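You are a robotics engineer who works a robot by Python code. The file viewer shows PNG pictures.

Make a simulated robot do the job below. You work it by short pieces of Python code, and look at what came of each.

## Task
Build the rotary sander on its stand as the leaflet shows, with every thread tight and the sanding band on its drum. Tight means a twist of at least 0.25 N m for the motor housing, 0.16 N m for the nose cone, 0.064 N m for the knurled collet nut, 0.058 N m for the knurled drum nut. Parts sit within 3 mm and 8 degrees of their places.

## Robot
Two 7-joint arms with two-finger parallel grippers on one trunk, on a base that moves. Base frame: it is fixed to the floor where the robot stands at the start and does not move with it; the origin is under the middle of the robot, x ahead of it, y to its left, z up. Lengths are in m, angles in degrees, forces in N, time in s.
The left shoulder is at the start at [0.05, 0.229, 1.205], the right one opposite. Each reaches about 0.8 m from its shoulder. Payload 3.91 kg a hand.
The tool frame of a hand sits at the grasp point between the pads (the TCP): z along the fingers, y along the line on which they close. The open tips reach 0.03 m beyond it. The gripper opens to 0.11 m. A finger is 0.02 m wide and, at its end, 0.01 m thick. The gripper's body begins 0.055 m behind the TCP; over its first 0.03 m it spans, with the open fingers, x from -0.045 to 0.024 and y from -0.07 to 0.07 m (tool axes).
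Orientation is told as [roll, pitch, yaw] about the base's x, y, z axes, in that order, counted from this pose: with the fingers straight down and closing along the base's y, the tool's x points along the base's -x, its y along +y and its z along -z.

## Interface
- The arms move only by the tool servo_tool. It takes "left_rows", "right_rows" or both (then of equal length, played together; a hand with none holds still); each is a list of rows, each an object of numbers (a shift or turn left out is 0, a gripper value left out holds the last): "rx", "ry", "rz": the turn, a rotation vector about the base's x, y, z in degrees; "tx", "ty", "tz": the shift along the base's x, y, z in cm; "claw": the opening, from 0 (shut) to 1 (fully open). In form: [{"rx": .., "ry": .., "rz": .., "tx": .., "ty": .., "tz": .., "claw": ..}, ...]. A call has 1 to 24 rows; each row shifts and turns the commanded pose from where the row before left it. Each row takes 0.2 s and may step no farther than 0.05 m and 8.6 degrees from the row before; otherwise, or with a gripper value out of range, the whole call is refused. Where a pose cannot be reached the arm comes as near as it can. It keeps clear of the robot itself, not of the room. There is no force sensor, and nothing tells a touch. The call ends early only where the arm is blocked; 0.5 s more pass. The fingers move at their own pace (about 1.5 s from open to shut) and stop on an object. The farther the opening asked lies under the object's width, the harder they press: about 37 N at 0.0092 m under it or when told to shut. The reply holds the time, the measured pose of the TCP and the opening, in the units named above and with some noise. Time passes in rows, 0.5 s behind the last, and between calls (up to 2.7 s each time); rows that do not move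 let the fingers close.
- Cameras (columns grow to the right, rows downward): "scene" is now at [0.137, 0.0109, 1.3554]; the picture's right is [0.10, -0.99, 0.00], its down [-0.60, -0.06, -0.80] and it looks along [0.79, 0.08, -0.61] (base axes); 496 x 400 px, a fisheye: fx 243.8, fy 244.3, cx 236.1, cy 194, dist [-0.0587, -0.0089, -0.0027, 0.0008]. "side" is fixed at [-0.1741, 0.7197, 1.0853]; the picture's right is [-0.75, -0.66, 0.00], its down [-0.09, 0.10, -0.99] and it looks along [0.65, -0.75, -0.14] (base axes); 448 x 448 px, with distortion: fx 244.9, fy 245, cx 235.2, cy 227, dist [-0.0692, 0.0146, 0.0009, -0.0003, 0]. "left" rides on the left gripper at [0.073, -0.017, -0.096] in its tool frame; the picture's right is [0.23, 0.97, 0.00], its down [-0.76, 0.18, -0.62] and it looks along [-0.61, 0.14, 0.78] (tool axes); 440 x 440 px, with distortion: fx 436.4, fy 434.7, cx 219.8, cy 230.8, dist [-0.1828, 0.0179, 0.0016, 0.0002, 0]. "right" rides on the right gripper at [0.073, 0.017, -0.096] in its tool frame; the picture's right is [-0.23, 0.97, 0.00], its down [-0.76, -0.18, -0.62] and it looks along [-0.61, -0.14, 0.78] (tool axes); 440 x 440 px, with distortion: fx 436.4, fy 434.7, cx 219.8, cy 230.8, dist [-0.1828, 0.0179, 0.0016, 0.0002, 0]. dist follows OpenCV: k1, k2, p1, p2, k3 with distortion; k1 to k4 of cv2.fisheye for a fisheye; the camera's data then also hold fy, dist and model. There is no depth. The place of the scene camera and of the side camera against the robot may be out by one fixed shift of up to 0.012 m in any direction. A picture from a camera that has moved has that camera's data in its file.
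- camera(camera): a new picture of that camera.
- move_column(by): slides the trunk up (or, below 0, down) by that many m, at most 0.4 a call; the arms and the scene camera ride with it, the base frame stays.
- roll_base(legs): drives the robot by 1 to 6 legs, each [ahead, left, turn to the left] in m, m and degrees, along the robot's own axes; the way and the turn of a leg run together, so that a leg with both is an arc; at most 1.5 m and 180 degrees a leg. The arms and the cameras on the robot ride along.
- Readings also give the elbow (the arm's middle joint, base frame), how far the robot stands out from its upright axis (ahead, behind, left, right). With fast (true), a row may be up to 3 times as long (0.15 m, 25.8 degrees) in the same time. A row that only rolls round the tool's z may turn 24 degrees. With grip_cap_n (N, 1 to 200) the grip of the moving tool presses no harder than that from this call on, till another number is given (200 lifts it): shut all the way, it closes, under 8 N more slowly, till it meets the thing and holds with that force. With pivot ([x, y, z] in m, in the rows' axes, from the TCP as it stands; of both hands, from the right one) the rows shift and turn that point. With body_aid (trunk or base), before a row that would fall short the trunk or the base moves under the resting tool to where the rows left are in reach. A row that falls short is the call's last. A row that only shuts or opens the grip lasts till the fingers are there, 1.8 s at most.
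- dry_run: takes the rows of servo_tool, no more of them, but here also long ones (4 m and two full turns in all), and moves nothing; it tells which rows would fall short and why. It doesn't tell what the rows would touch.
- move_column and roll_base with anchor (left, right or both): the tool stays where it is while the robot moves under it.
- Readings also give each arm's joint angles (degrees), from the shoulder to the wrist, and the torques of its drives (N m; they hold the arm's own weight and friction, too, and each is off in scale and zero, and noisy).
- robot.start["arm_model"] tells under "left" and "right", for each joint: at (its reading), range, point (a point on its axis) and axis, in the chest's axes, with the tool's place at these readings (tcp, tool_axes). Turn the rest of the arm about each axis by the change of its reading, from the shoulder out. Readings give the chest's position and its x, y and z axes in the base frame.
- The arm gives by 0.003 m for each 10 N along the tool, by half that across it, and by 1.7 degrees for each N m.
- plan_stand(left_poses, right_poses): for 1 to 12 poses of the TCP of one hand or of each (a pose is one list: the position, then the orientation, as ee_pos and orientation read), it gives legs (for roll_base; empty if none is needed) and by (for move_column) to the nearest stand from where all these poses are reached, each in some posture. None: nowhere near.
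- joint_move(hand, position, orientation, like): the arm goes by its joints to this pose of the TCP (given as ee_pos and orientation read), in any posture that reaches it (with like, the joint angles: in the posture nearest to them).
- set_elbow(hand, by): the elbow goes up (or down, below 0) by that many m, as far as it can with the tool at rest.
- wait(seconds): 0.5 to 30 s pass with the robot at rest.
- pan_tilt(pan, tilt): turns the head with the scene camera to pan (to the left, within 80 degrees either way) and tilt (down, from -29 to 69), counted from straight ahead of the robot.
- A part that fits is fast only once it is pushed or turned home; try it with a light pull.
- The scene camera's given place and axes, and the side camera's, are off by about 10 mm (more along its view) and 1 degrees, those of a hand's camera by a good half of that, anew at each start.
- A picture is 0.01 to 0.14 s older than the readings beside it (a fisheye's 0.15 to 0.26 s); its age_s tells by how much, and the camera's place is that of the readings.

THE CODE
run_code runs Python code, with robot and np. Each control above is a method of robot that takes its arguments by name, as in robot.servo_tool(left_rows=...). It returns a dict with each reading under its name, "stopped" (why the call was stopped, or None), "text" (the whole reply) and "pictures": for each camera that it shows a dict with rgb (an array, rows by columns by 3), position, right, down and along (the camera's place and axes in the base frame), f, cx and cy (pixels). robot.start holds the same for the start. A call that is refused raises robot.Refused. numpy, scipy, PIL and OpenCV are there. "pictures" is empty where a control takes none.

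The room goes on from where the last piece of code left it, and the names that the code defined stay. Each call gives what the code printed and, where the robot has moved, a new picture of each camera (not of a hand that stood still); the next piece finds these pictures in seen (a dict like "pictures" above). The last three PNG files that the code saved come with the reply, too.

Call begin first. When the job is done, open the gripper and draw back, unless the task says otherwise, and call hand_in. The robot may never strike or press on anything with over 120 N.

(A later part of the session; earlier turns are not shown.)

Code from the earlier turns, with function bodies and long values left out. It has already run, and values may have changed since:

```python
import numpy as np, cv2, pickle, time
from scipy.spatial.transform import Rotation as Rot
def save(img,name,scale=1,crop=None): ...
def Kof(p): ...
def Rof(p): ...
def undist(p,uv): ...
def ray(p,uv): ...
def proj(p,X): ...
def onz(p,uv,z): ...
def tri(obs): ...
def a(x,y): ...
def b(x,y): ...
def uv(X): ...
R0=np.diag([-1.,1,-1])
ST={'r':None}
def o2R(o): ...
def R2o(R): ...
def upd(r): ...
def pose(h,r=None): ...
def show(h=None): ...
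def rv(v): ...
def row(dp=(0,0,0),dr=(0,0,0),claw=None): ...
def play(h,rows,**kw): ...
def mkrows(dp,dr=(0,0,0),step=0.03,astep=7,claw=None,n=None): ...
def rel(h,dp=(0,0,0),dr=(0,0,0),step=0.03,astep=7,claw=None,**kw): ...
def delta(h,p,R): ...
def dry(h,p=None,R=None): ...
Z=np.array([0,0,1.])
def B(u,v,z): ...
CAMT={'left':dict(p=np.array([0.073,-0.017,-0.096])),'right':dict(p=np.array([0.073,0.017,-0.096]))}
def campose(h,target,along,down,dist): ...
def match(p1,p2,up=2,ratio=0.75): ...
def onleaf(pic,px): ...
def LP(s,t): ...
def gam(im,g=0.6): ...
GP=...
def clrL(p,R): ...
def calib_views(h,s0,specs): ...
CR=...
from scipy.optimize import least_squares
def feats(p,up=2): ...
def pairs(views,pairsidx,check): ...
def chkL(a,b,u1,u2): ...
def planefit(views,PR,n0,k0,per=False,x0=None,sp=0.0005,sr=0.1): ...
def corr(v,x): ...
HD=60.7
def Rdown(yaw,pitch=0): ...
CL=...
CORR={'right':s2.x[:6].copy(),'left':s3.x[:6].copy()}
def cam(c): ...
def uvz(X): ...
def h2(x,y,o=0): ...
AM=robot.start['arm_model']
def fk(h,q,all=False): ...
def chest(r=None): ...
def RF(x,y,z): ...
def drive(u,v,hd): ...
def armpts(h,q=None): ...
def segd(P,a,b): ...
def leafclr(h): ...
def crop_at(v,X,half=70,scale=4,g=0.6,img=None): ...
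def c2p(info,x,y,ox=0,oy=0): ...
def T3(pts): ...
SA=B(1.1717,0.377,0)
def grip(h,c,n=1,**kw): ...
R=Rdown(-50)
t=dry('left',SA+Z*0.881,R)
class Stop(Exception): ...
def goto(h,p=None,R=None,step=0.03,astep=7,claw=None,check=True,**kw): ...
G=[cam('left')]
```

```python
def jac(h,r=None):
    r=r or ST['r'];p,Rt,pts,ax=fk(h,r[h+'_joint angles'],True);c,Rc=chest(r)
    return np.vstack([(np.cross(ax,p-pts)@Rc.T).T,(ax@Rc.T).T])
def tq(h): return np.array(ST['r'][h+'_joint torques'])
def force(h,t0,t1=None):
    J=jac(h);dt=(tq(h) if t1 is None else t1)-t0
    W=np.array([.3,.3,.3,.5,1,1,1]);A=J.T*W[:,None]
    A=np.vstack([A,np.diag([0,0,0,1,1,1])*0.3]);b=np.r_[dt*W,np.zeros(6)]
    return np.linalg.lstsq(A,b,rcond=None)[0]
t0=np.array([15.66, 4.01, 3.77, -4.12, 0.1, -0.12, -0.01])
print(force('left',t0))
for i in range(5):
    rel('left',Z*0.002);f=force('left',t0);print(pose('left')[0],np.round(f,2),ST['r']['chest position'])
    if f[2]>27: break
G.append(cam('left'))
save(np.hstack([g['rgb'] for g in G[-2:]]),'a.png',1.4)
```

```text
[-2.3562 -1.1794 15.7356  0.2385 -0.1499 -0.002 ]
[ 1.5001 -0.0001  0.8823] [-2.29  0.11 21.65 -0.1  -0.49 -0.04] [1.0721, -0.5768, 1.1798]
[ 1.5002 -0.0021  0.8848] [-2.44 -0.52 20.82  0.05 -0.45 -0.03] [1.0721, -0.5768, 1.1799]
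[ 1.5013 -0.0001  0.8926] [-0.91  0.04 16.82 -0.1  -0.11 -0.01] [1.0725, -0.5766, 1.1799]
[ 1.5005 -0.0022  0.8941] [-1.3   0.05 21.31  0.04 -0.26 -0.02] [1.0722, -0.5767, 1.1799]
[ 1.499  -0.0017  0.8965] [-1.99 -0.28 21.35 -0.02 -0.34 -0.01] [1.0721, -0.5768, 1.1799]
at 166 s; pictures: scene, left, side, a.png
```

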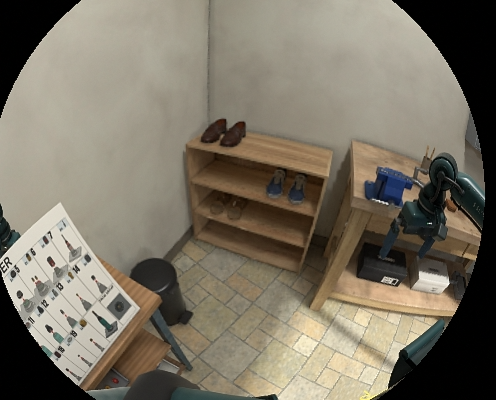

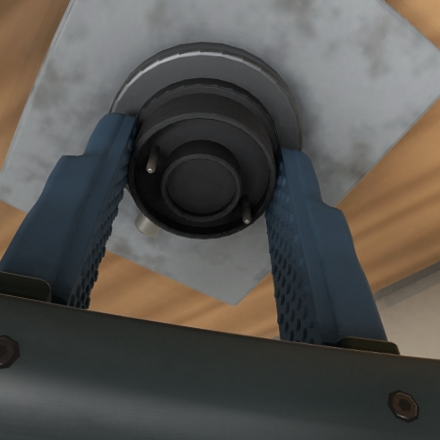

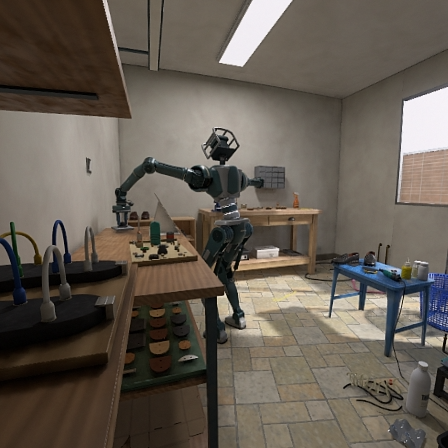

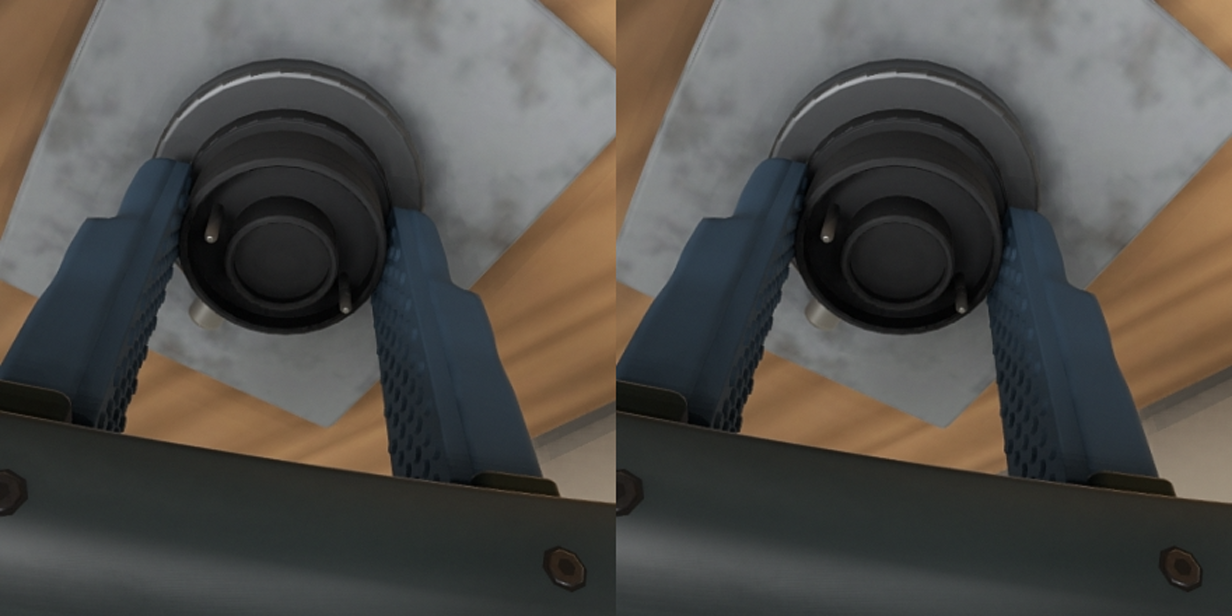

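```python
GRIPZ=0.8815
r=upd(robot.move_column(by=0.085));show('left')
goto('left',pose('left')[0]+Z*0.07,None,step=0.015);show('left');print(leafclr('left'),uvz(pose('left')[0]))
G.append(cam('left'))
drive(0.7,-0.345,-56.1);print(uvz(pose('left')[0]),uvz(ST['r']['left_elbow']))
G.append(cam('left'))
save(np.hstack([g['rgb'] for g in G[-3:]]),'a.png',1.2)
upd(robot.pan_tilt(pan=70,tilt=30));
```

```text
left [1.4994, -0.0018, 0.9817] [-0.2, 0.1, 10.8] w 0.0435 q [-61.8, 129.4, 11.4, 66.3, 138.1, -52.7, -8.1] t 167.3
left [1.5009, 0.0017, 1.0532] [-0.1, 0.1, 10.8] w 0.0435 q [-50.4, 128.9, 9.3, 68.1, 135.5, -61.1, -6.9] t 168.7
[0.248 0.246 0.232] [1.1733 0.3794 1.0532]
base uv [ 0.7057 -0.3478] hd -55.7
[0.7944 0.3679 1.0518] [0.6203 0.1619 1.3781]
at 173 s; pictures: scene, right, left, side, a.png
```

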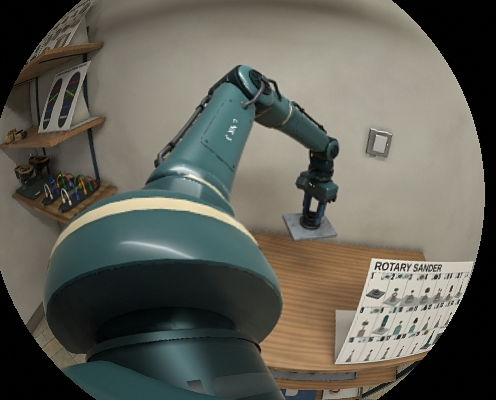

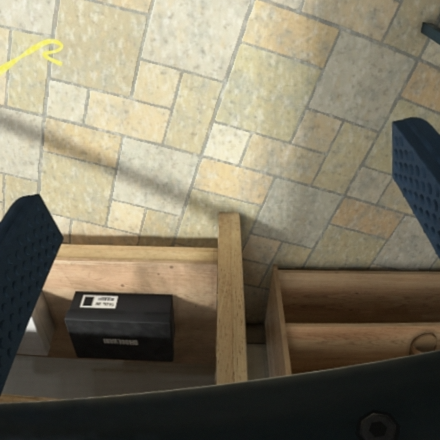

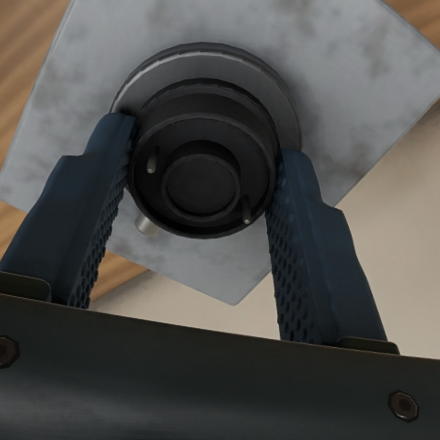

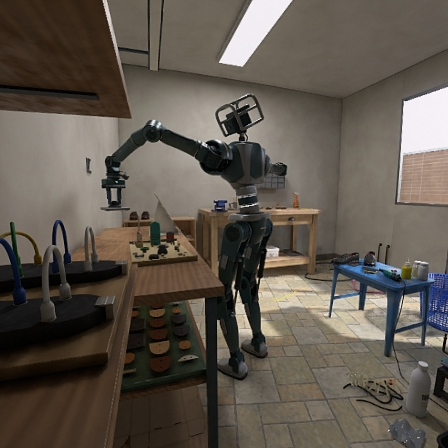

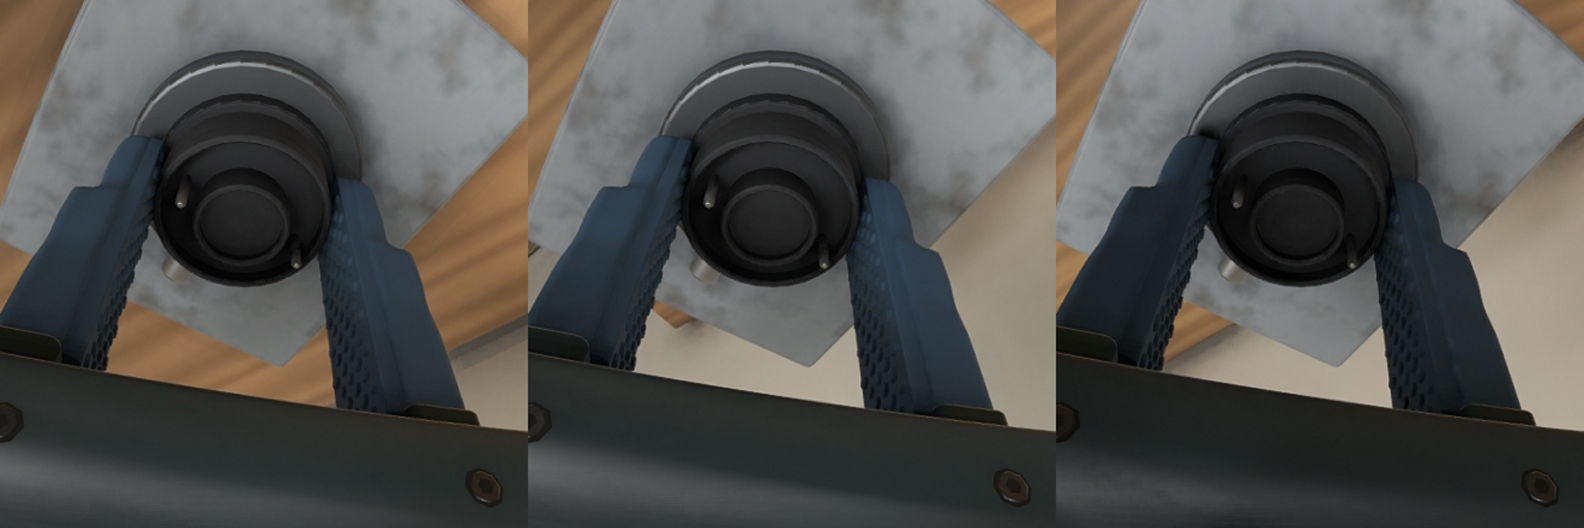

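```python
for a_,b_ in[((105,118),(131,116)),((117,188),(138,263))]:
    X,e=tri([(seen['scene'],a_),(seen['side'],b_)]);print(uvz(X),e)
L0=corr(robot.start['pictures']['left'],CORR['left'])
for px in[(94,187),(280,290)]: print('tray',uvz(onz(L0,px,0.83)))
for px in[(355,0),(439,107)]: print('bench end',uvz(onz(L0,px,0.825)))
for px in[(215,5),(5,265)]: print('bench front',uvz(onz(L0,px,0.825)))
print('stool',uvz(onz(robot.start['pictures']['scene'],(122,366),0.45)))
```

```text
[0.2442 0.2325 1.3364] [[-0.2, -0.4], [-0.0, 0.4]]
[0.0927 0.2914 0.9693] [[-8.9, 26.8], [-27.4, -26.5]]
tray [0.2799 0.0143 0.83  ]
tray [0.2559 0.2481 0.83  ]
bench end [0.0041 0.0648 0.825 ]
bench end [0.0062 0.189  0.825 ]
bench front [ 0.0815 -0.0089  0.825 ]
bench front [ 0.4479 -0.0077  0.825 ]
stool [-0.184   0.1378  0.45  ]
at 173 s; pictures: none, as the robot has not moved
```

```python
A1=dict(seen['scene'])
drive(0.5,-0.345,-55.7);print(uvz(pose('left')[0]),uvz(ST['r']['left_elbow']))
upd(robot.wait(seconds=0.5))
A2=cam('scene')
save(np.hstack([A1['rgb'][20:240,0:180],A2['rgb'][20:240,0:180]]),'a.png',4)
```

```text
base uv [ 0.5003 -0.3453] hd -55.7
[0.5921 0.3708 1.0525] [0.4172 0.1607 1.3763]
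at 176 s; pictures: scene, right, left, side, a.png
```

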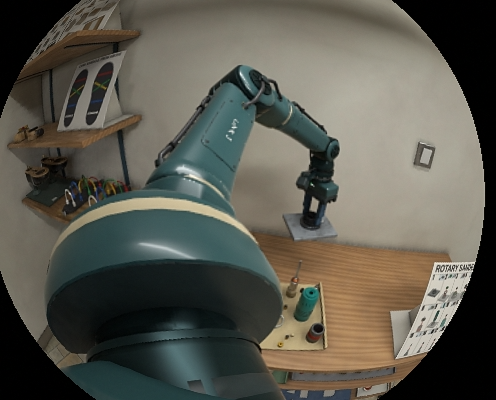

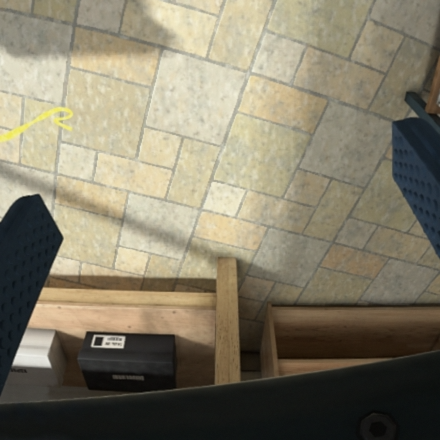

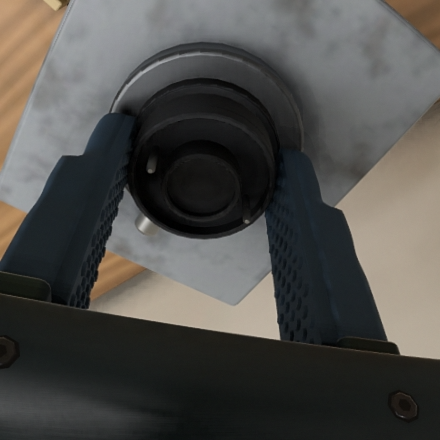

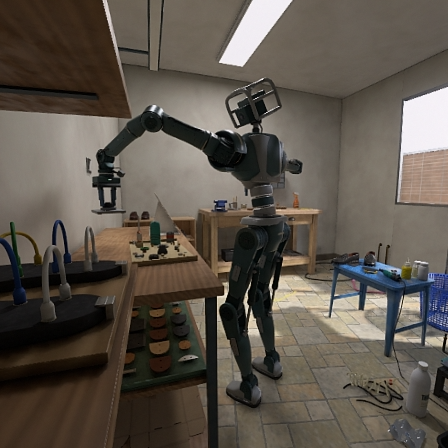

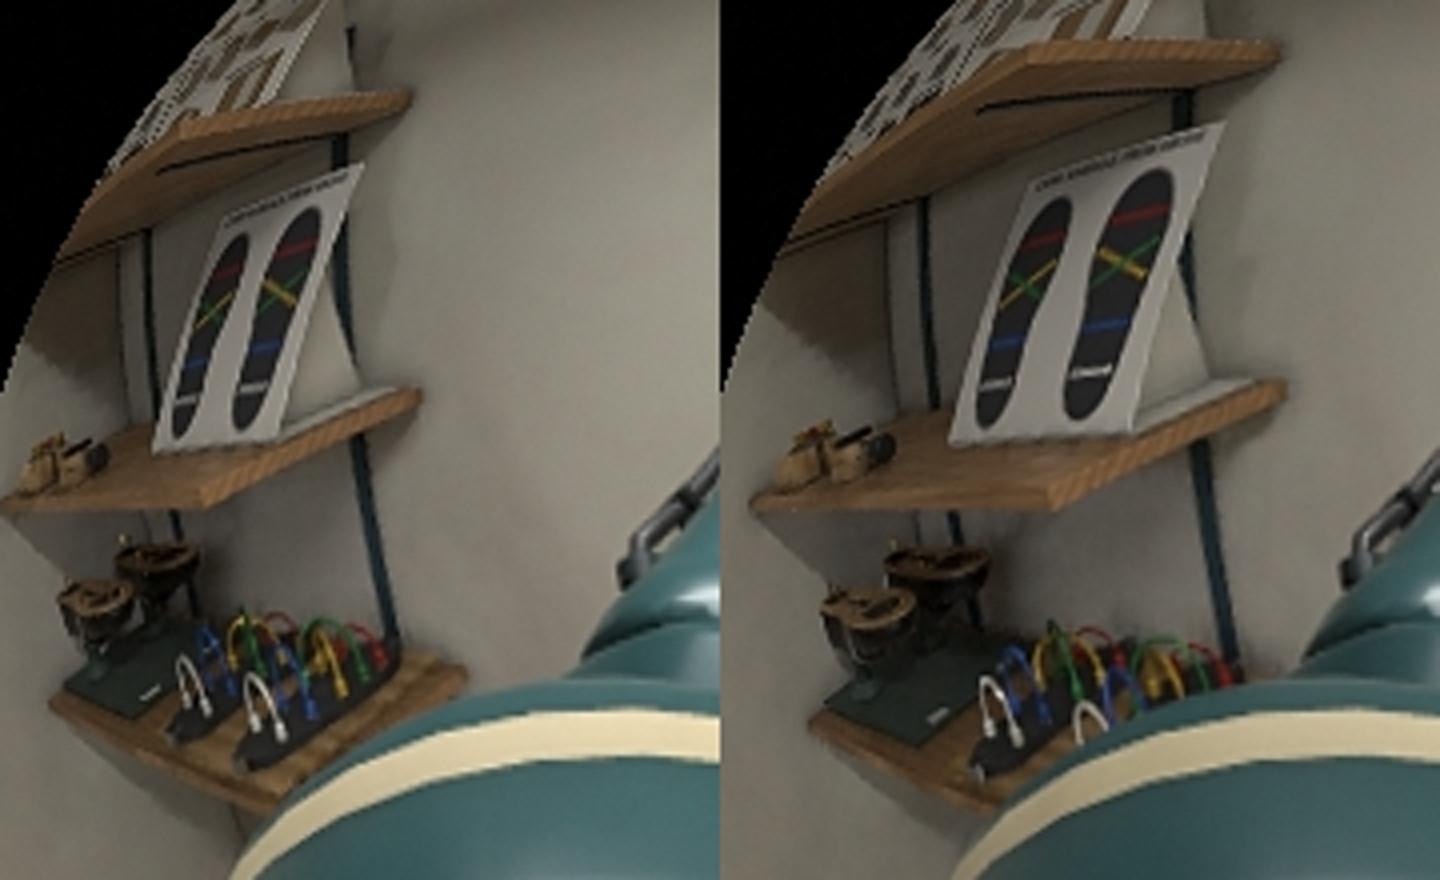

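```python
inf=(0,20,4)
for n,a_,b_ in[('mid front',(203,505),(1055,510)),('mid back',(420,392),(1283,382)),('top front',(180,128),(1028,50)),('top back',(410,95),(1278,48)),('mid left',(0,508),(750,505))]:
    X,e=tri([(A1,c2p(inf,*a_)),(A2,c2p(inf,*b_,720))]);print(n,uvz(X),e)
X,e=tri([(A2,c2p(inf,1055,510,720)),(seen['side'],(131,117))]);print(uvz(X),e)
```

```text
mid front [-0.0272  0.1966  1.2716] [[-0.1, 0.9], [0.1, -1.0]]
mid back [-0.0599  0.5301  1.274 ] [[-0.0, 0.1], [0.0, -0.1]]
top front [-0.0593  0.2244  1.6136] [[0.1, 0.5], [-0.1, -0.6]]
top back [-0.052   0.5336  1.6117] [[0.0, 0.3], [-0.0, -0.3]]
mid left [-0.7927  0.203   1.2925] [[-0.0, 0.2], [0.0, -0.3]]
[-0.0536  0.217   1.2557] [[0.6, 1.6], [-0.2, -2.5]]
at 176 s; pictures: none, as the robot has not moved
```

```python
drive(0.27,-0.35,-55.7);print(uvz(pose('left')[0]),uvz(ST['r']['left_elbow']))
goto('left',B(0.30,0.17,1.05),Rdown(-35),step=0.02);show('left');print(uvz(ST['r']['left_elbow']))
r=upd(robot.roll_base(legs=[[0,0,28]],anchor='left'));show('left');print(uvz(pose('left')[0]),uvz(ST['r']['left_elbow']),r['robot x, y, heading'])
upd(robot.pan_tilt(pan=30,tilt=35));
```

```text
base uv [ 0.2764 -0.3491] hd -56.2
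[0.3695 0.3692 1.0521] [0.1938 0.1602 1.3763]
left [0.6368, 0.2458, 1.0511] [0.1, 0.0, 25.6] w 0.0435 q [-11.4, 132.2, -22.6, 124.7, 114.9, -41.2, 39.8] t 181.3
[0.1099 0.1001 1.4628]
left [0.641, 0.2442, 1.0507] [-0.2, 0.1, 25.3] w 0.0435 q [-54.7, 146.6, 35.2, 101.6, 117.3, -55.2, 38.4] t 185.8
[0.3047 0.1701 1.0507] [0.0665 0.0825 1.4031] [0.3648, -0.1941, 32.0]
at 187 s; pictures: scene, right, left, side
```

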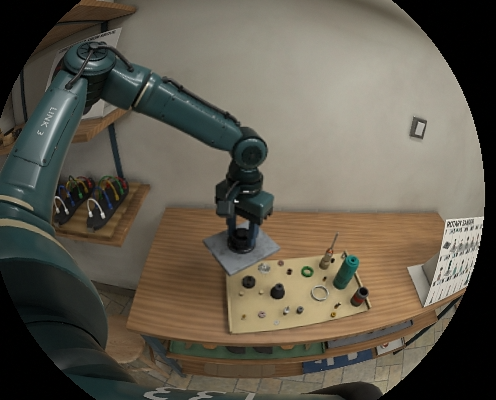

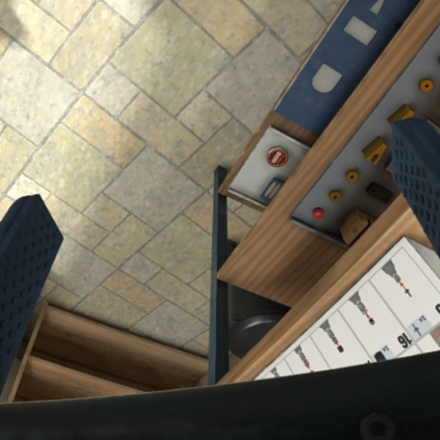

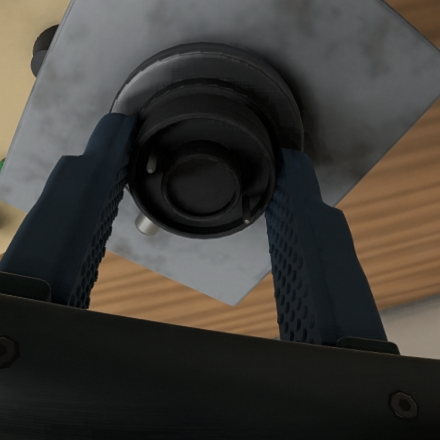

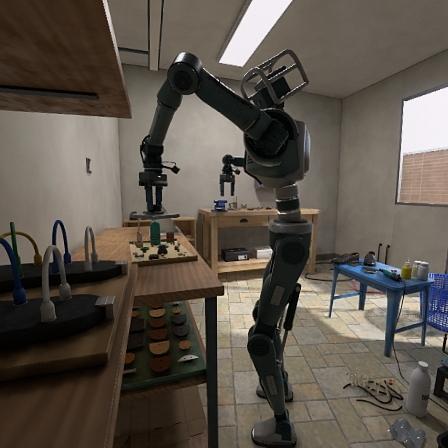

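```python
def dry_path(h,wps):
    p0,Rc=pose(h);rows=[]
    for p,R in wps:
        dp=p-p0;dr=np.degrees(Rot.from_matrix(R@Rc.T).as_rotvec());rows+=mkrows(dp,dr,n=24//len(wps));p0,Rc=p,R
    return robot.dry_run(**{h+'_rows':rows})['text']
for yaw in(20,-70):
    print(dry_path('left',[(B(0.14,0.11,1.0),Rdown(yaw)),(B(0.14,0.11,0.875),Rdown(yaw))]))
for px in[(127,328),(166,209),(230,333),(227,268),(370,306),(345,252)]: print(uvz(onz(seen['scene'],px,0.83)))
```

```text
every row is in reach
every row is in reach
[-0.0092 -0.0023  0.83  ]
[-0.0094  0.5193  0.83  ]
[0.268  0.0235 0.83  ]
[0.2505 0.2415 0.83  ]
[0.6755 0.0687 0.83  ]
[0.6484 0.2956 0.83  ]
at 187 s; pictures: scene, side
```

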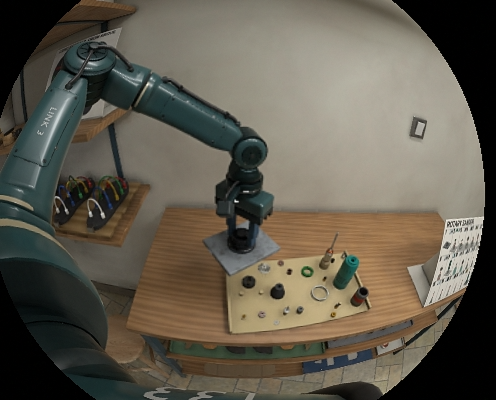

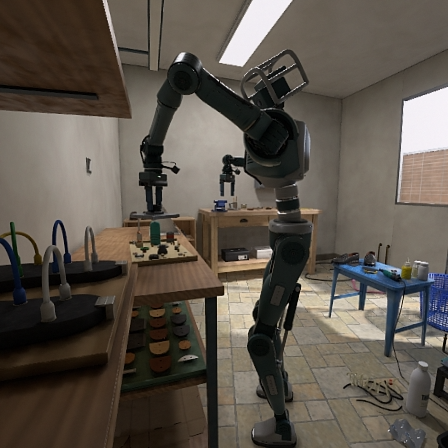

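```python
goto('left',B(0.2,0.12,1.03),Rdown(-5),step=0.02);show('left');print(uvz(ST['r']['left_elbow']))
goto('left',B(0.14,0.11,0.96),Rdown(20),step=0.015);show('left');print(uvz(ST['r']['left_elbow']))
goto('left',B(0.14,0.11,0.895),Rdown(20),step=0.008);show('left');print(uvz(ST['r']['left_elbow']))
rel('left',-Z*0.002);t0=tq('left')
for i in range(10):
    rel('left',-Z*0.002);f=force('left',t0);print(uvz(pose('left')[0]),np.round(f,1))
    if f[2]<-15: break
```

```text
left [0.5261, 0.2494, 1.0302] [0.1, 0.0, 55.8] w 0.0435 q [-42.6, 131.6, 20.2, 122.1, 103.1, -50.5, 74.0] t 189.0
[-0.0234  0.0533  1.4073]
left [0.4662, 0.2739, 0.9616] [0.0, 0.1, 80.4] w 0.0435 q [-45.6, 124.6, 7.7, 123.1, 89.1, -41.8, 98.6] t 190.8
[-0.0521  0.0492  1.3747]
left [0.4685, 0.2731, 0.8932] [0.0, 0.1, 80.8] w 0.0435 q [-63.5, 128.4, 13.3, 116.1, 79.7, -33.7, 107.2] t 193.0
[-0.0203  0.0852  1.3339]
[0.1425 0.11   0.8907] [-1.9 -0.5  5.5  0.  -0.2 -0. ]
[0.141  0.1102 0.8884] [ 0.6 -0.2  1.9  0.1  0.1 -0. ]
[0.1399 0.1093 0.8869] [ 0.2 -0.7  1.9  0.   0.1 -0. ]
[0.1407 0.1098 0.8848] [ 0.2  0.3  3.5 -0.1  0.1 -0. ]
[0.1408 0.1109 0.8826] [ 0.2 -0.4  2.6  0.   0.1 -0. ]
[0.1399 0.1116 0.8805] [-0.6 -0.2  2.6 -0.1  0.  -0. ]
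[0.1404 0.1113 0.8801] [-1.6 -0.5  0.3 -0.2 -0.3 -0.1]
[0.1403 0.111  0.8799] [-2.  -1.6 -2.2 -0.1 -0.6 -0.1]
[0.1403 0.111  0.8799] [  4.   -3.5 -20.1   0.2   0.1   0. ]
at 199 s; pictures: scene, left, side
```

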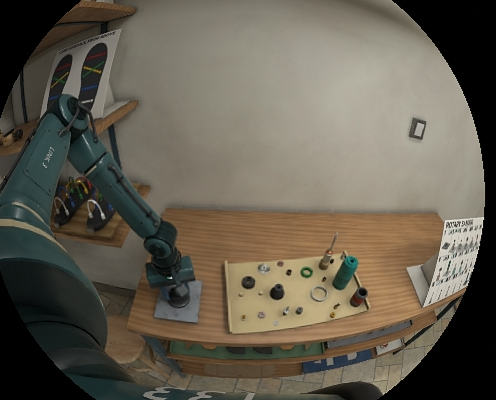

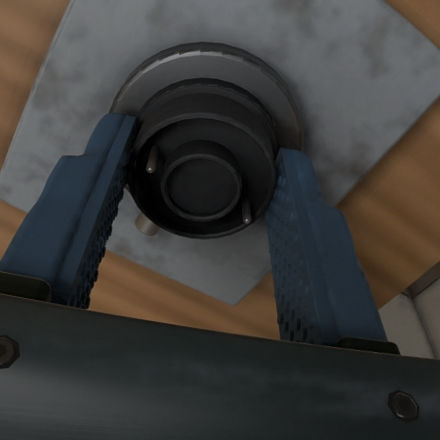

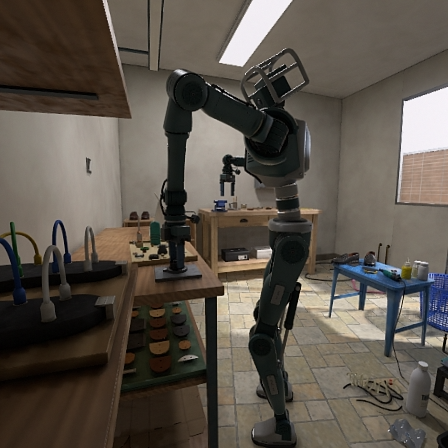

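```python
grip('left',0.8);show('left')
rel('left',Z*0.08,step=0.02);show('left')
goto('left',B(0.25,0.03,1.1),Rdown(0),claw=1.0);show('left');print(uvz(ST['r']['left_elbow']))
LIM={h:np.array(AM[h]['range']) for h in AM}
def ik(h,p,R,q0,elbow_z=None,c=None,Rc=None,iters=200):
    if c is None: c,Rc=chest()
    pl=Rc.T@(p-c);Rl=Rc.T@R;q0=np.array(q0,float)
    def f(q):
        pp,Rt,pts,ax=fk(h,q,True)
        e=np.r_[(pp-pl)*1000,np.degrees(Rot.from_matrix(Rt@Rl.T).as_rotvec())*5]
        if elbow_z is not None: e=np.r_[e,(pts[3][2]+c[2]-elbow_z)*50]
        return np.r_[e,(q-q0)*0.002]
    s=least_squares(f,np.clip(q0,LIM[h][:,0]+.1,LIM[h][:,1]-.1),bounds=(LIM[h][:,0],LIM[h][:,1]),max_nfev=iters)
    pp,Rt,pts,ax=fk(h,s.x,True)
    return np.round(s.x,1),np.linalg.norm(s.fun[:6]),c+Rc@pts[3]
print(ik('left',*pose('left'),[110,50,-100,110,110,-80,60],1.3))
```

```text
left [0.4687, 0.2709, 0.8736] [0.2, -0.4, 80.7] w 0.0877 q [-67.6, 135.2, 10.2, 113.4, 77.0, -26.3, 113.6] t 200.5
left [0.4677, 0.2723, 0.9529] [0.2, -0.4, 80.7] w 0.0877 q [-47.5, 129.7, 5.5, 122.4, 89.5, -36.3, 101.0] t 201.9
left [0.5253, 0.149, 1.0998] [0.1, 0.3, 60.8] w 0.1093 q [-37.3, 135.2, 36.2, 134.8, 109.9, -59.3, 96.1] t 203.9
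[-0.0088  0.039   1.4342]
(array([102.9,  60.1, -98.2, 134.9,  97. , -87.7, 102.9]), np.float64(7.880871993159102e-05), array([0.2904, 0.3361, 1.2999]))
at 204 s; pictures: scene, left, side
```

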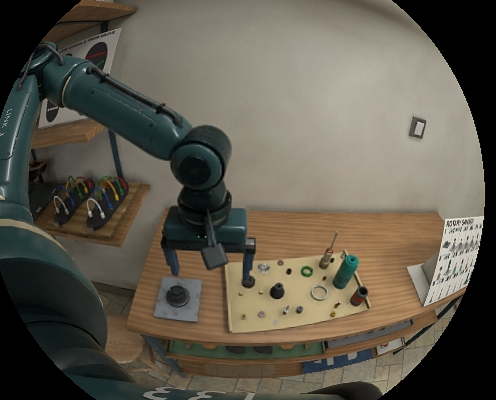

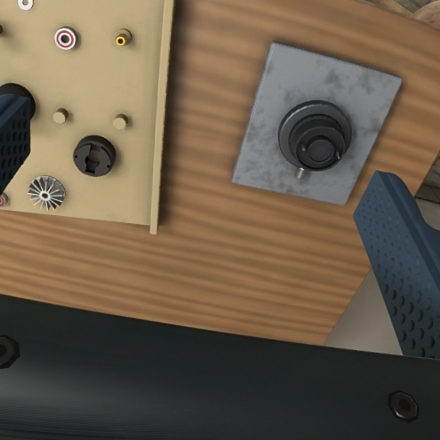

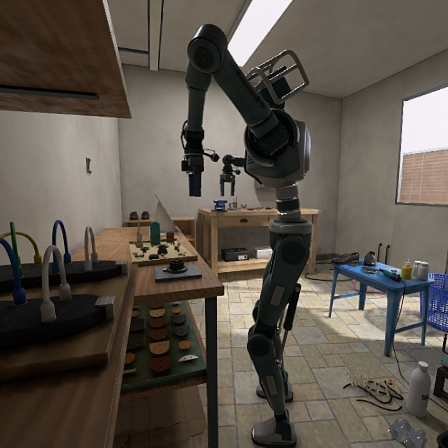

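```python
goto('left',B(0.33,0.03,1.17),Rdown(-20))
drive(0.36,-0.52,0)
print(uvz(pose('left')[0]),uvz(ST['r']['left_elbow']));show()
p=RF(0.38,0.3,1.17);q,e,el=ik('left',p,Rdown(0),[110,50,-100,110,110,-80,60],1.33);print(q,e)
r=upd(robot.joint_move(hand='left',position=list(map(float,p)),orientation=[0,0,HD],like=list(map(float,q))));show()
upd(robot.pan_tilt(pan=0,tilt=40));
```

```text
base uv [ 0.3627 -0.5177] hd 0.4
[ 0.2208 -0.1644  1.1701] [-0.0418 -0.2856  1.4406]
left [0.4041, -0.0064, 1.1701] [-0.3, 0.0, 69.8] w 0.1093 q [-44.4, 143.1, 57.9, 121.6, 120.4, -71.8, 78.2] t 208.8
right [0.9043, -0.3124, 1.0949] [-0.2, -0.3, 41.4] w 0.1098 q [101.6, 95.1, -97.1, 116.8, -89.3, 94.3, -138.4] t 208.8
[ 121.7   68.1 -108.4  117.5  105.4  -94.7   47.7] 4.478898483678539e-05
left [0.2726, 0.0933, 1.1691] [0.0, 0.2, 60.8] w 0.1093 q [111.2, 69.2, -98.2, 118.0, 102.3, -96.9, 48.4] t 214.4
right [0.9042, -0.312, 1.0949] [-0.2, -0.3, 41.4] w 0.1098 q [121.6, 95.9, -117.8, 116.9, -91.5, 94.5, -138.5] t 214.4
at 216 s; pictures: scene, right, left, side
```

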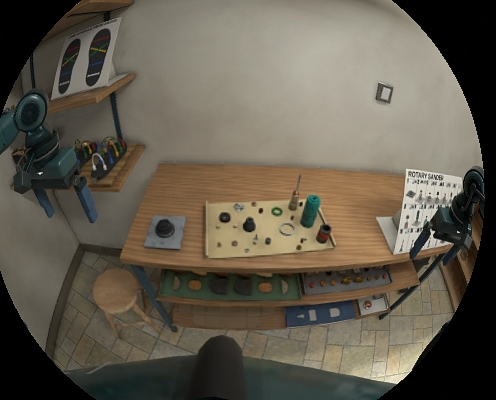

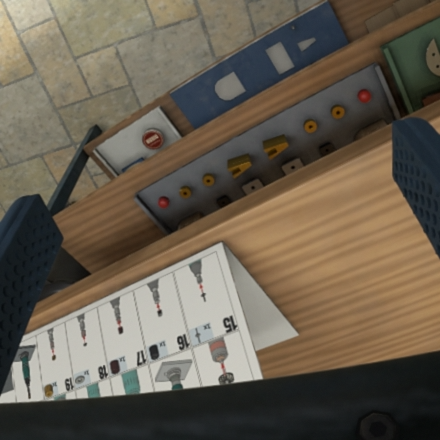

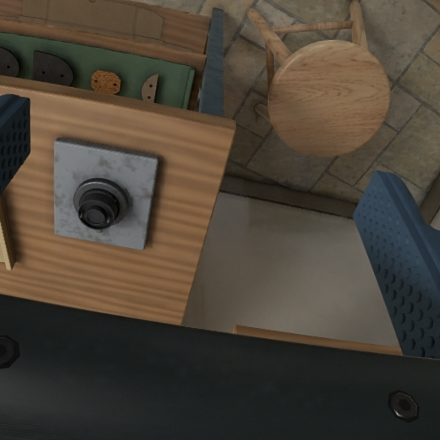

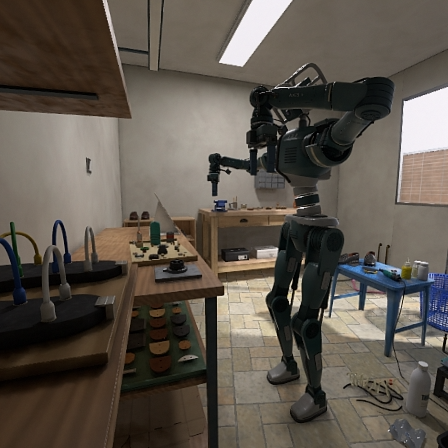

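```python
lib3 = r'''
C0=np.array([0.292,0.245]);th=np.radians(-29.3);HD=60.7
WB=np.array([[np.cos(th),-np.sin(th),0],[np.sin(th),np.cos(th),0],[0,0,1.]]);OB=np.r_[C0,0]
X_,Y_,Z=np.eye(3)
def A(*a): return np.array(a,float)
def toB(X): return (np.asarray(X,float)-OB)@WB
def toW(X): return np.asarray(X,float)@WB.T+OB
def pose(h,r=None):
    r=r or ST['r']; return toB(r[h+'_ee_pos']),WB.T@o2R(r[h+'_orientation'])
def Rdown(yaw,pitch=0): return rv(Z*(90+yaw))@rv([0,-pitch,0])@R0
def ori(R):
    e=Rot.from_matrix(R@R0).as_euler('xyz',degrees=True);e[2]=(e[2]-90+180)%360-180;return e
def show(h=None):
    r=ST['r']
    for k in ([h] if h else ['left','right']):
        p,R=pose(k);print(k,np.round(p*1000,1),np.round(ori(R),1),'w',r[k+'_gripper_width'],'q',np.round(r[k+'_joint angles']).astype(int),'el',np.round(toB(r[k+'_elbow']),2))
def row(dp=(0,0,0),dr=(0,0,0),claw=None):
    dp=WB@np.asarray(dp,float);dr=WB@np.asarray(dr,float)
    d=dict(tx=float(dp[0]*100),ty=float(dp[1]*100),tz=float(dp[2]*100),rx=float(dr[0]),ry=float(dr[1]),rz=float(dr[2]))
    if claw is not None: d['claw']=float(claw)
    return d
def chest(r=None):
    r=r or ST['r'];return toB(r['chest position']),WB.T@np.array(r['chest axes']).T
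def picB(p):
    p=dict(p);p['position']=toB(p['position'])
    for k in('right','down','along'): p[k]=np.asarray(p[k])@WB
    return p
def cam(c):
    p=picB(robot.camera(camera=c)['pictures'][c]);p['name']=c
    if c in CORR:
        p['raw']=(np.array(p['position']),Rof(p));p['tcp']=pose(c);p['q']=ST['r'][c+'_joint angles'];p['w']=ST['r'][c+'_gripper_width']
        p=corr(p,CORR[c])
    return p
def drive(u,v,hd=0):
    x,y,h=ST['r']['robot x, y, heading'];d=toW([u,v,0])[:2]-[x,y];c,s_=np.cos(np.radians(h)),np.sin(np.radians(h))
    legs=[]
    if np.linalg.norm(d)>0.003: legs.append([float(c*d[0]+s_*d[1]),float(-s_*d[0]+c*d[1]),0])
    if abs(HD+hd-h)>1.5: legs.append([0,0,float(HD+hd-h)])
    r=upd(robot.roll_base(legs=legs));x=r['robot x, y, heading'];print('base',toB([x[0],x[1],0])[:2],'hd',round(x[2]-HD,1));return r
def jmove(h,p,R,like=None):
    kw={} if like is None else dict(like=list(map(float,like)))
    return upd(robot.joint_move(hand=h,position=list(map(float,toW(p))),orientation=list(map(float,R2o(WB@R))),**kw))
'''
open('lib3.py','w').write(lib3)
# camera mounts: nominal from many pictures, then corrected
for h,vs in(('right',CR),('left',CL)):
    Rm=Rot.from_matrix([v['tcp'][1].T@Rof(v) for v in vs]).mean().as_matrix()
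    pm=np.array([0.073,0.017 if h=='right' else -0.017,-0.096])
    print(h,np.mean([v['tcp'][1].T@(v['position']-v['tcp'][0]) for v in vs],0))
    CAMT[h]=dict(p=pm+Rm@CORR[h][:3],R=Rm@rv(CORR[h][3:]),p0=pm,R0=Rm);print(CAMT[h]['p'],CAMT[h]['R'])
exec(lib3);show()
SP=A(0.14,0.11,0)
for bu,hd in((0.15,0),(0.25,0),(0.25,10)):
  for cz in(1.2,1.27):
    c=A(bu,-0.335,cz);Rc=rv(Z*(90+hd));print('base',bu,hd,cz)
    for n,p in[('st lo',SP+Z*0.875),('st hi',SP+Z*1.15),('tray far',A(0.64,0.27,0.87)),('tray near',A(0.3,0.04,0.87))]:
        q,e,el=ik('right',p,Rdown(20),[110,40,-100,90,-100,80,-120],cz+0.02+(p[2]-0.9)*0.3,c,Rc);print('  ',n,q,round(e,1),np.round(el,2))
```

```text
right [ 0.0735  0.0172 -0.0966]
[ 0.0683  0.0189 -0.0847] [[-0.2261 -0.7658 -0.602 ]
 [ 0.9741 -0.1751 -0.1431]
 [ 0.0042 -0.6188  0.7856]]
left [ 0.0726 -0.0159 -0.0955]
[ 0.0679 -0.0096 -0.0919] [[ 0.2263 -0.7594 -0.61  ]
 [ 0.974   0.1801  0.137 ]
 [ 0.0058 -0.6252  0.7805]]
left [  57.1 -141.9 1169. ] [-0.1  0.2  0.1] w 0.1093 q [111  69 -98 118 102 -97  48] el [-0.15 -0.35  1.32]
right [ 806.4 -186.2 1095. ] [ -0.2  -0.3 -19.3] w 0.1098 q [ 122   96 -118  117  -92   94 -138] el [ 0.9  -0.47  1.26]
base 0.15 0 1.2
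   st lo [  94.2    4.8 -121.2   83.7  -81.5   60.  -124.5] 0.0 [0.39 0.03 1.21]
   st hi [ 107.8   11.1  -87.7   83.3  -73.2   97.5 -126.4] 0.0 [0.42 0.01 1.3 ]
   tray far [  89.6   48.7 -119.6   64.   -89.9   58.  -172. ] 100.2 [ 0.6  -0.07  1.19]
   tray near [  94.9   36.8 -123.8  114.8 -100.1   60.5 -120.5] 0.0 [ 0.55 -0.03  1.21]
base 0.15 0 1.27
   st lo [  95.3   -7.2 -141.7   76.1  -65.5   42.  -130.3] 0.0 [0.33 0.02 1.28]
   st hi [ 108.7   11.5 -100.9   87.9  -71.4   84.  -126.3] 0.0 [0.42 0.01 1.36]
   tray far [  82.1   44.9 -121.8   58.4  -89.9   49.7 -172. ] 103.9 [ 0.59 -0.06  1.23]
   tray near [  95.3   25.4 -139.8  107.1 -101.5   43.3 -115.5] 0.0 [0.5  0.   1.28]
base 0.25 0 1.2
   st lo [  94.7  -15.2 -126.4   64.3  -67.    59.1 -128.4] 0.0 [0.38 0.01 1.21]
   st hi [ 108.    -7.7  -87.8   63.8  -73.8   97.6 -127.1] 0.0 [0.42 0.   1.29]
   tray far [  84.8   42.4 -109.3   62.5  -89.8   65.3 -172. ] 58.8 [ 0.67 -0.04  1.17]
   tray near [  94.1   18.1 -121.3  106.6  -95.2   60.1 -111.1] 0.0 [0.56 0.02 1.21]
base 0.25 0 1.27
   st lo [  89.4  -23.  -142.    55.1  -54.5   49.4 -135.1] 0.1 [ 0.35 -0.    1.25]
   st hi [ 108.9   -7.2 -102.2   69.1  -67.1   83.7 -127. ] 0.0 [0.42 0.   1.36]
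   tray far [  78.6   38.5 -112.8   57.   -89.8   56.7 -172. ] 64.9 [ 0.66 -0.04  1.21]
   tray near [  94.8    7.  -137.7   99.1  -92.9   42.8 -108.7] 0.0 [0.5  0.02 1.28]
base 0.25 10 1.2
   st lo [  94.3    0.  -122.4   77.2  -77.2   59.7 -117.5] 0.0 [0.4  0.06 1.21]
   st hi [ 107.7    6.5  -88.3   76.7  -73.6   97.5 -118.4] 0.0 [0.43 0.05 1.3 ]
   tray far [  85.2   58.2 -109.9   69.9  -89.8   64.9 -172. ] 46.0 [ 0.69 -0.03  1.18]
   tray near [  94.6   30.5 -123.3  115.5 -100.5   60.5 -103.4] 0.0 [0.56 0.05 1.21]
base 0.25 10 1.27
   st lo [  95.5  -13.4 -146.1   69.2  -54.3   41.4 -126.9] 0.0 [0.33 0.03 1.28]
   st hi [ 108.6    6.9 -101.7   81.5  -70.3   83.9 -118.4] 0.0 [0.43 0.05 1.36]
   tray far [  77.6   53.8 -112.    64.   -89.7   55.9 -172. ] 50.9 [ 0.67 -0.02  1.22]
   tray near [  95.    19.1 -139.3  107.7 -102.2   43.4  -98.2] 0.0 [0.5  0.06 1.28]
at 216 s; pictures: none, as the robot has not moved
```

```python
goto('right',A(0.66,-0.15,1.18),Rdown(0))
r=upd(robot.move_column(by=-0.06))
drive(0.33,-0.34,0);show();print(chest()[0])
TV=[]
for u in(0.6,0.48,0.36):
    goto('right',A(u,0.0,1.05),Rdown(-13));TV.append(cam('right'))
show('right')
save(np.hstack([v['rgb'][::-1,::-1] for v in TV[::-1]]),'a.png',1.5)
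```

```text
base [ 0.3292 -0.3385] hd 0.8
left [  23.8   36.6 1109.9] [-0.1  0.   0.1] w 0.1093 q [112  69 -98 118 103 -98  48] el [-0.19 -0.18  1.25]
right [ 626.    27.1 1117.9] [-0.1  0.1  0. ] w 0.1098 q [ 126   70 -111  120  -73   96 -130] el [ 0.84 -0.18  1.27]
[ 0.3275 -0.3402  1.2079]
right [ 362.4   -0.9 1051.9] [ -0.2   0.1 -13.1] w 0.1098 q [ 112   22 -106  118  -74   75  -75] el [ 0.65 -0.01  1.31]
at 224 s; pictures: scene, right, left, side, a.png
```

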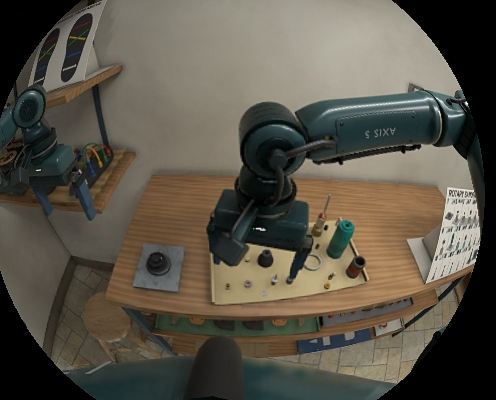

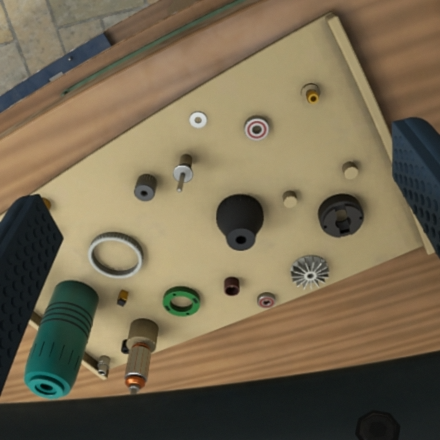

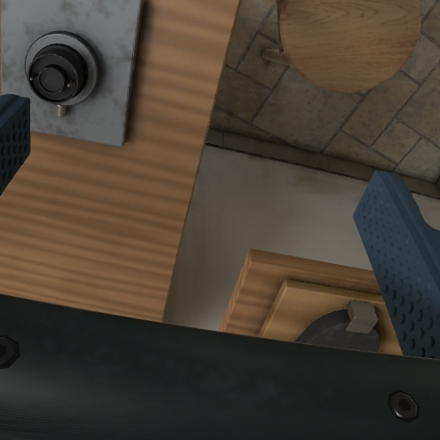

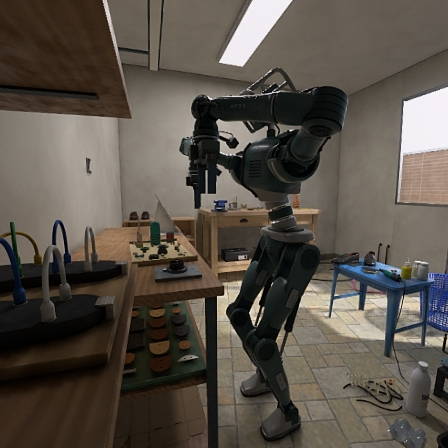

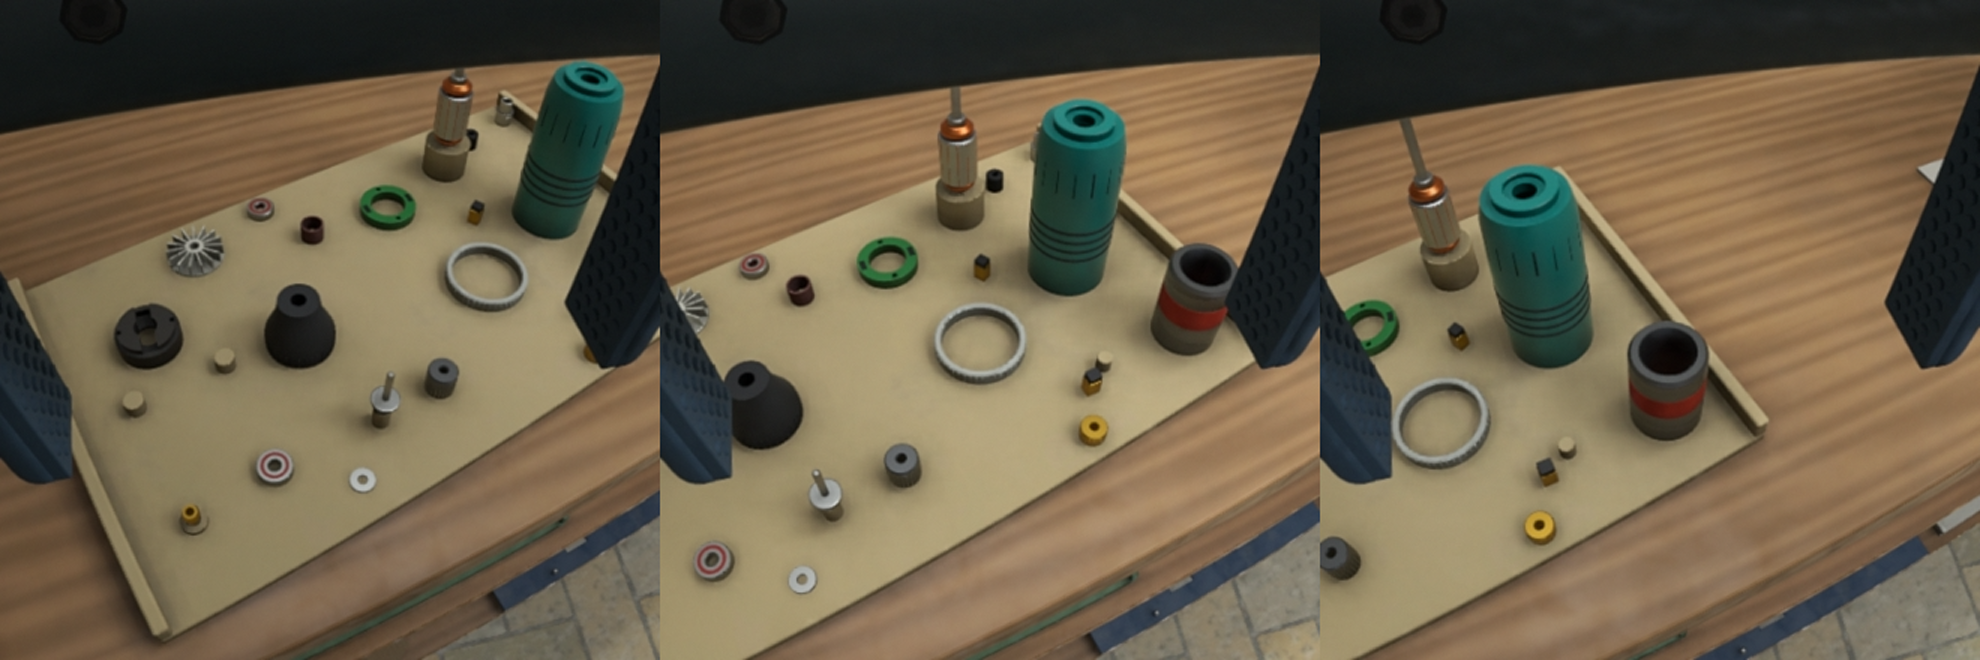

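```python
def fp(x,y):
    i=int(x//660);return TV[::-1][i],(439-((x-660*i+.5)/1.5-.5),439-((y+.5)/1.5-.5))
obs={'ring':[(486,272),(980,339),(1441,419)],'board':[(388,204),(887,259)],'bearS':[(261,207),(754,263)],'bearL':[(274,465),(714,559)],
'band':[(312,224),(799,284)],'fan':[(194,245),(685,304)],'cone':[(298,299),(746,379)],'cnut':[(443,369),(902,458),(1333,552)],'mandrel':[(390,375),(817,473)],'washer':[(362,480),(802,579)],
'brush1':[(478,205),(982,260),(1456,329)],'brush2':[(1092,374),(1546,466)],'dnut':[(1094,427),(1540,524)],'housing':[(590,77),(1085,120),(1524,190)],'stator':[(1205,268),(1670,350)],'peg3':[(1104,358),(1566,443)],'rotorcu':[(458,80),(957,120),(1425,180)],'drum':[(471,134),(995,174)],'trayc':[(502,92),(1560,168)]}
MAP={}
for k,o in obs.items():
    X,e=tri([fp(*x) for x in o]);MAP[k]=X;print(k,np.round(X*1000,1),e)
for k,x,z in[('holder',(146,328),0.848),('collet',(190,512),0.85),('peg1',(134,400),0.84),('peg2',(225,356),0.84),('spindle',(506,100),0.858)]:
    MAP[k]=onz(*fp(*x),z);print(k,np.round(MAP[k]*1000,1))
for x in[(163,638),(18,283),(502,92),(1765,430)]: print(onz(*fp(*x),0.835))
```

```text
ring [539.5 137.7 830.3] [[0.4, -1.1], [-1.8, -0.2], [1.5, 1.5]]
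board [510.6 214.1 838. ] [[0.1, 0.2], [-0.1, -0.2]]
bearS [433.2 251.3 835.5] [[0.1, 0.5], [-0.2, -0.5]]
bearL [367.   74.8 832.2] [[0.0, 0.0], [-0.0, -0.0]]
band [454.8 215.9 840.9] [[0.1, 0.3], [-0.1, -0.3]]
fan [382.7 249.2 823.6] [[0.2, 0.7], [-0.2, -0.7]]
cone [412.3 142.5 866.8] [[0.1, 0.2], [-0.1, -0.2]]
cnut [470.4  82.5 840.1] [[0.4, -1.1], [-1.9, -0.2], [1.6, 1.5]]
mandrel [430.2  75.4 873.5] [[0.1, 0.3], [-0.1, -0.4]]
washer [403.7  49.2 830.2] [[0.2, 0.4], [-0.2, -0.4]]
brush1 [564.1 185.7 838.9] [[0.7, -0.7], [-1.9, -0.2], [1.3, 1.0]]
brush2 [582.   86.6 832.8] [[-0.8, -1.6], [0.8, 1.7]]
dnut [568.2  60.8 826.9] [[-0.5, -1.0], [0.5, 1.1]]
housing [615.2 169.4 936.8] [[0.4, -1.0], [-1.3, -0.0], [1.1, 1.3]]
stator [657.5  99.  871.6] [[-0.4, -0.9], [0.4, 1.0]]
peg3 [596.7  96.7 826.8] [[-0.4, -0.8], [0.4, 0.9]]
rotorcu [576.1 244.7 900.6] [[0.7, 0.2], [-1.6, -0.7], [1.0, 0.5]]
drum [604.5 252.7 842.3] [[0.1, 0.4], [-0.1, -0.4]]
trayc [673.5 301.6 831.8] [[-0.2, -0.7], [0.3, 0.9]]
holder [333.  174.4 848. ]
collet [320.1  61.2 850. ]
peg1 [313.3 137.2 840. ]
peg2 [367.6 143.  840. ]
spindle [640.6 261.1 858. ]
[0.2876 0.0161 0.835 ]
[0.2673 0.2561 0.835 ]
[0.6707 0.2992 0.835 ]
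[0.6913 0.0534 0.835 ]
at 224 s; pictures: none, as the robot has not moved
```

```python
def obs_pose(target,az=15,pit=12,dist=0.2):
    a_=rv(Z*az)@rv(Y_*pit)@X_
    return campose('left',target,a_,Z,dist)
for z in(0.865,1.0,1.1):
    p,R=obs_pose(SP+Z*z);c=A(0.17,-0.335,1.2);Rc=rv(Z*90)
    print(p,ori(R),(p+GP@R.T)[:,2].min())
    for ez in(1.05,1.15,1.25): print('  ',ik('left',p,R,[90,40,-80,110,90,-30,0],ez,c,Rc))
```

```text
[0.0597 0.0828 0.8787] [ 10.8082 -38.0238 -91.6921] 0.8395959440142804
   (array([ 41.9,  51. , -64.2, 111.1,  75.1, -51. , -40.1]), np.float64(9.398888170007994e-05), array([-0.2884, -0.1388,  1.05  ]))
   (array([  77.6,   52.4, -108.7,  111.1,   85.6,  -28.7,  -34.2]), np.float64(9.65121988216878e-05), array([-0.2929, -0.0869,  1.15  ]))
   (array([ 105. ,   37.2, -146.2,  111.1,  127.4,   -4. ,  -59.6]), np.float64(0.002260684001155563), array([-0.2374, -0.0357,  1.2495]))
[0.0597 0.0828 1.0137] [ 10.8082 -38.0238 -91.6921] 0.9745959440142804
   (array([ 43.6,  47. , -41.6, 120.4,  80.2, -75.6, -31.2]), np.float64(9.187251525910444e-05), array([-0.2764, -0.1215,  1.0501]))
   (array([ 72.8,  57.7, -77.6, 120.4,  91. , -54.5, -29.4]), np.float64(6.184435439830866e-05), array([-0.3104, -0.1096,  1.15  ]))
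   (array([ 107.8,   54.7, -119. ,  120.4,  104.8,  -34.6,  -33.3]), np.float64(0.00013462034929950797), array([-0.3019, -0.0979,  1.25  ]))
[0.0597 0.0828 1.1137] [ 10.8082 -38.0238 -91.6921] 1.0745959440142805
   (array([ 50.6,  35.3, -26.6, 119.7,  83.8, -97.2, -23.9]), np.float64(0.00012394168014852905), array([-0.2307, -0.074 ,  1.0501]))
   (array([ 72.4,  53.1, -56.7, 119.7,  97.3, -73. , -24.1]), np.float64(7.232613966113448e-05), array([-0.2968, -0.0916,  1.15  ]))
   (array([106.7,  57.7, -97.6, 119.7, 111.2, -53.2, -29.7]), np.float64(9.097193401175584e-05), array([-0.3104, -0.1096,  1.25  ]))
at 224 s; pictures: none, as the robot has not moved
```

```python
goto('left',A(0.15,0.0,1.08),Rdown(-50));
drive(0.18,-0.338,0);show()
p,R=obs_pose(SP+Z*0.97,pit=15);goto('left',p,R);show('left')
p,R=obs_pose(SP+Z*0.875,pit=15);print((p+GP@R.T)[:,2].min());goto('left',p,R,step=0.02);show('left')
o=cam('left');save(gam(o['rgb'][::-1,::-1]),'a.png',2.5)
```

```text
base [ 0.1801 -0.3435] hd 0.9
left [  -0.    -1.8 1078.7] [  0.1  -0.1 -49.9] w 0.1093 q [107  52 -95 128 103 -90  25] el [-0.28 -0.1   1.27]
right [ 212.3   -1.9 1051.8] [ -0.1   0.1 -13. ] w 0.1098 q [ 114   22 -106  118  -73   74  -76] el [ 0.5  -0.02  1.32]
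left [ 59.5  84.8 989.4] [  9.9 -35.1 -90.9] w 0.1093 q [ 82  56 -93 117  92 -48 -32] el [-0.3  -0.11  1.18]
0.8540488438628211
left [ 61.3  81.  890.6] [  9.8 -35.  -91.2] w 0.1093 q [  73   52 -100  110   84  -37  -35] el [-0.29 -0.1   1.15]
at 232 s; pictures: scene, right, left, side, a.png
```

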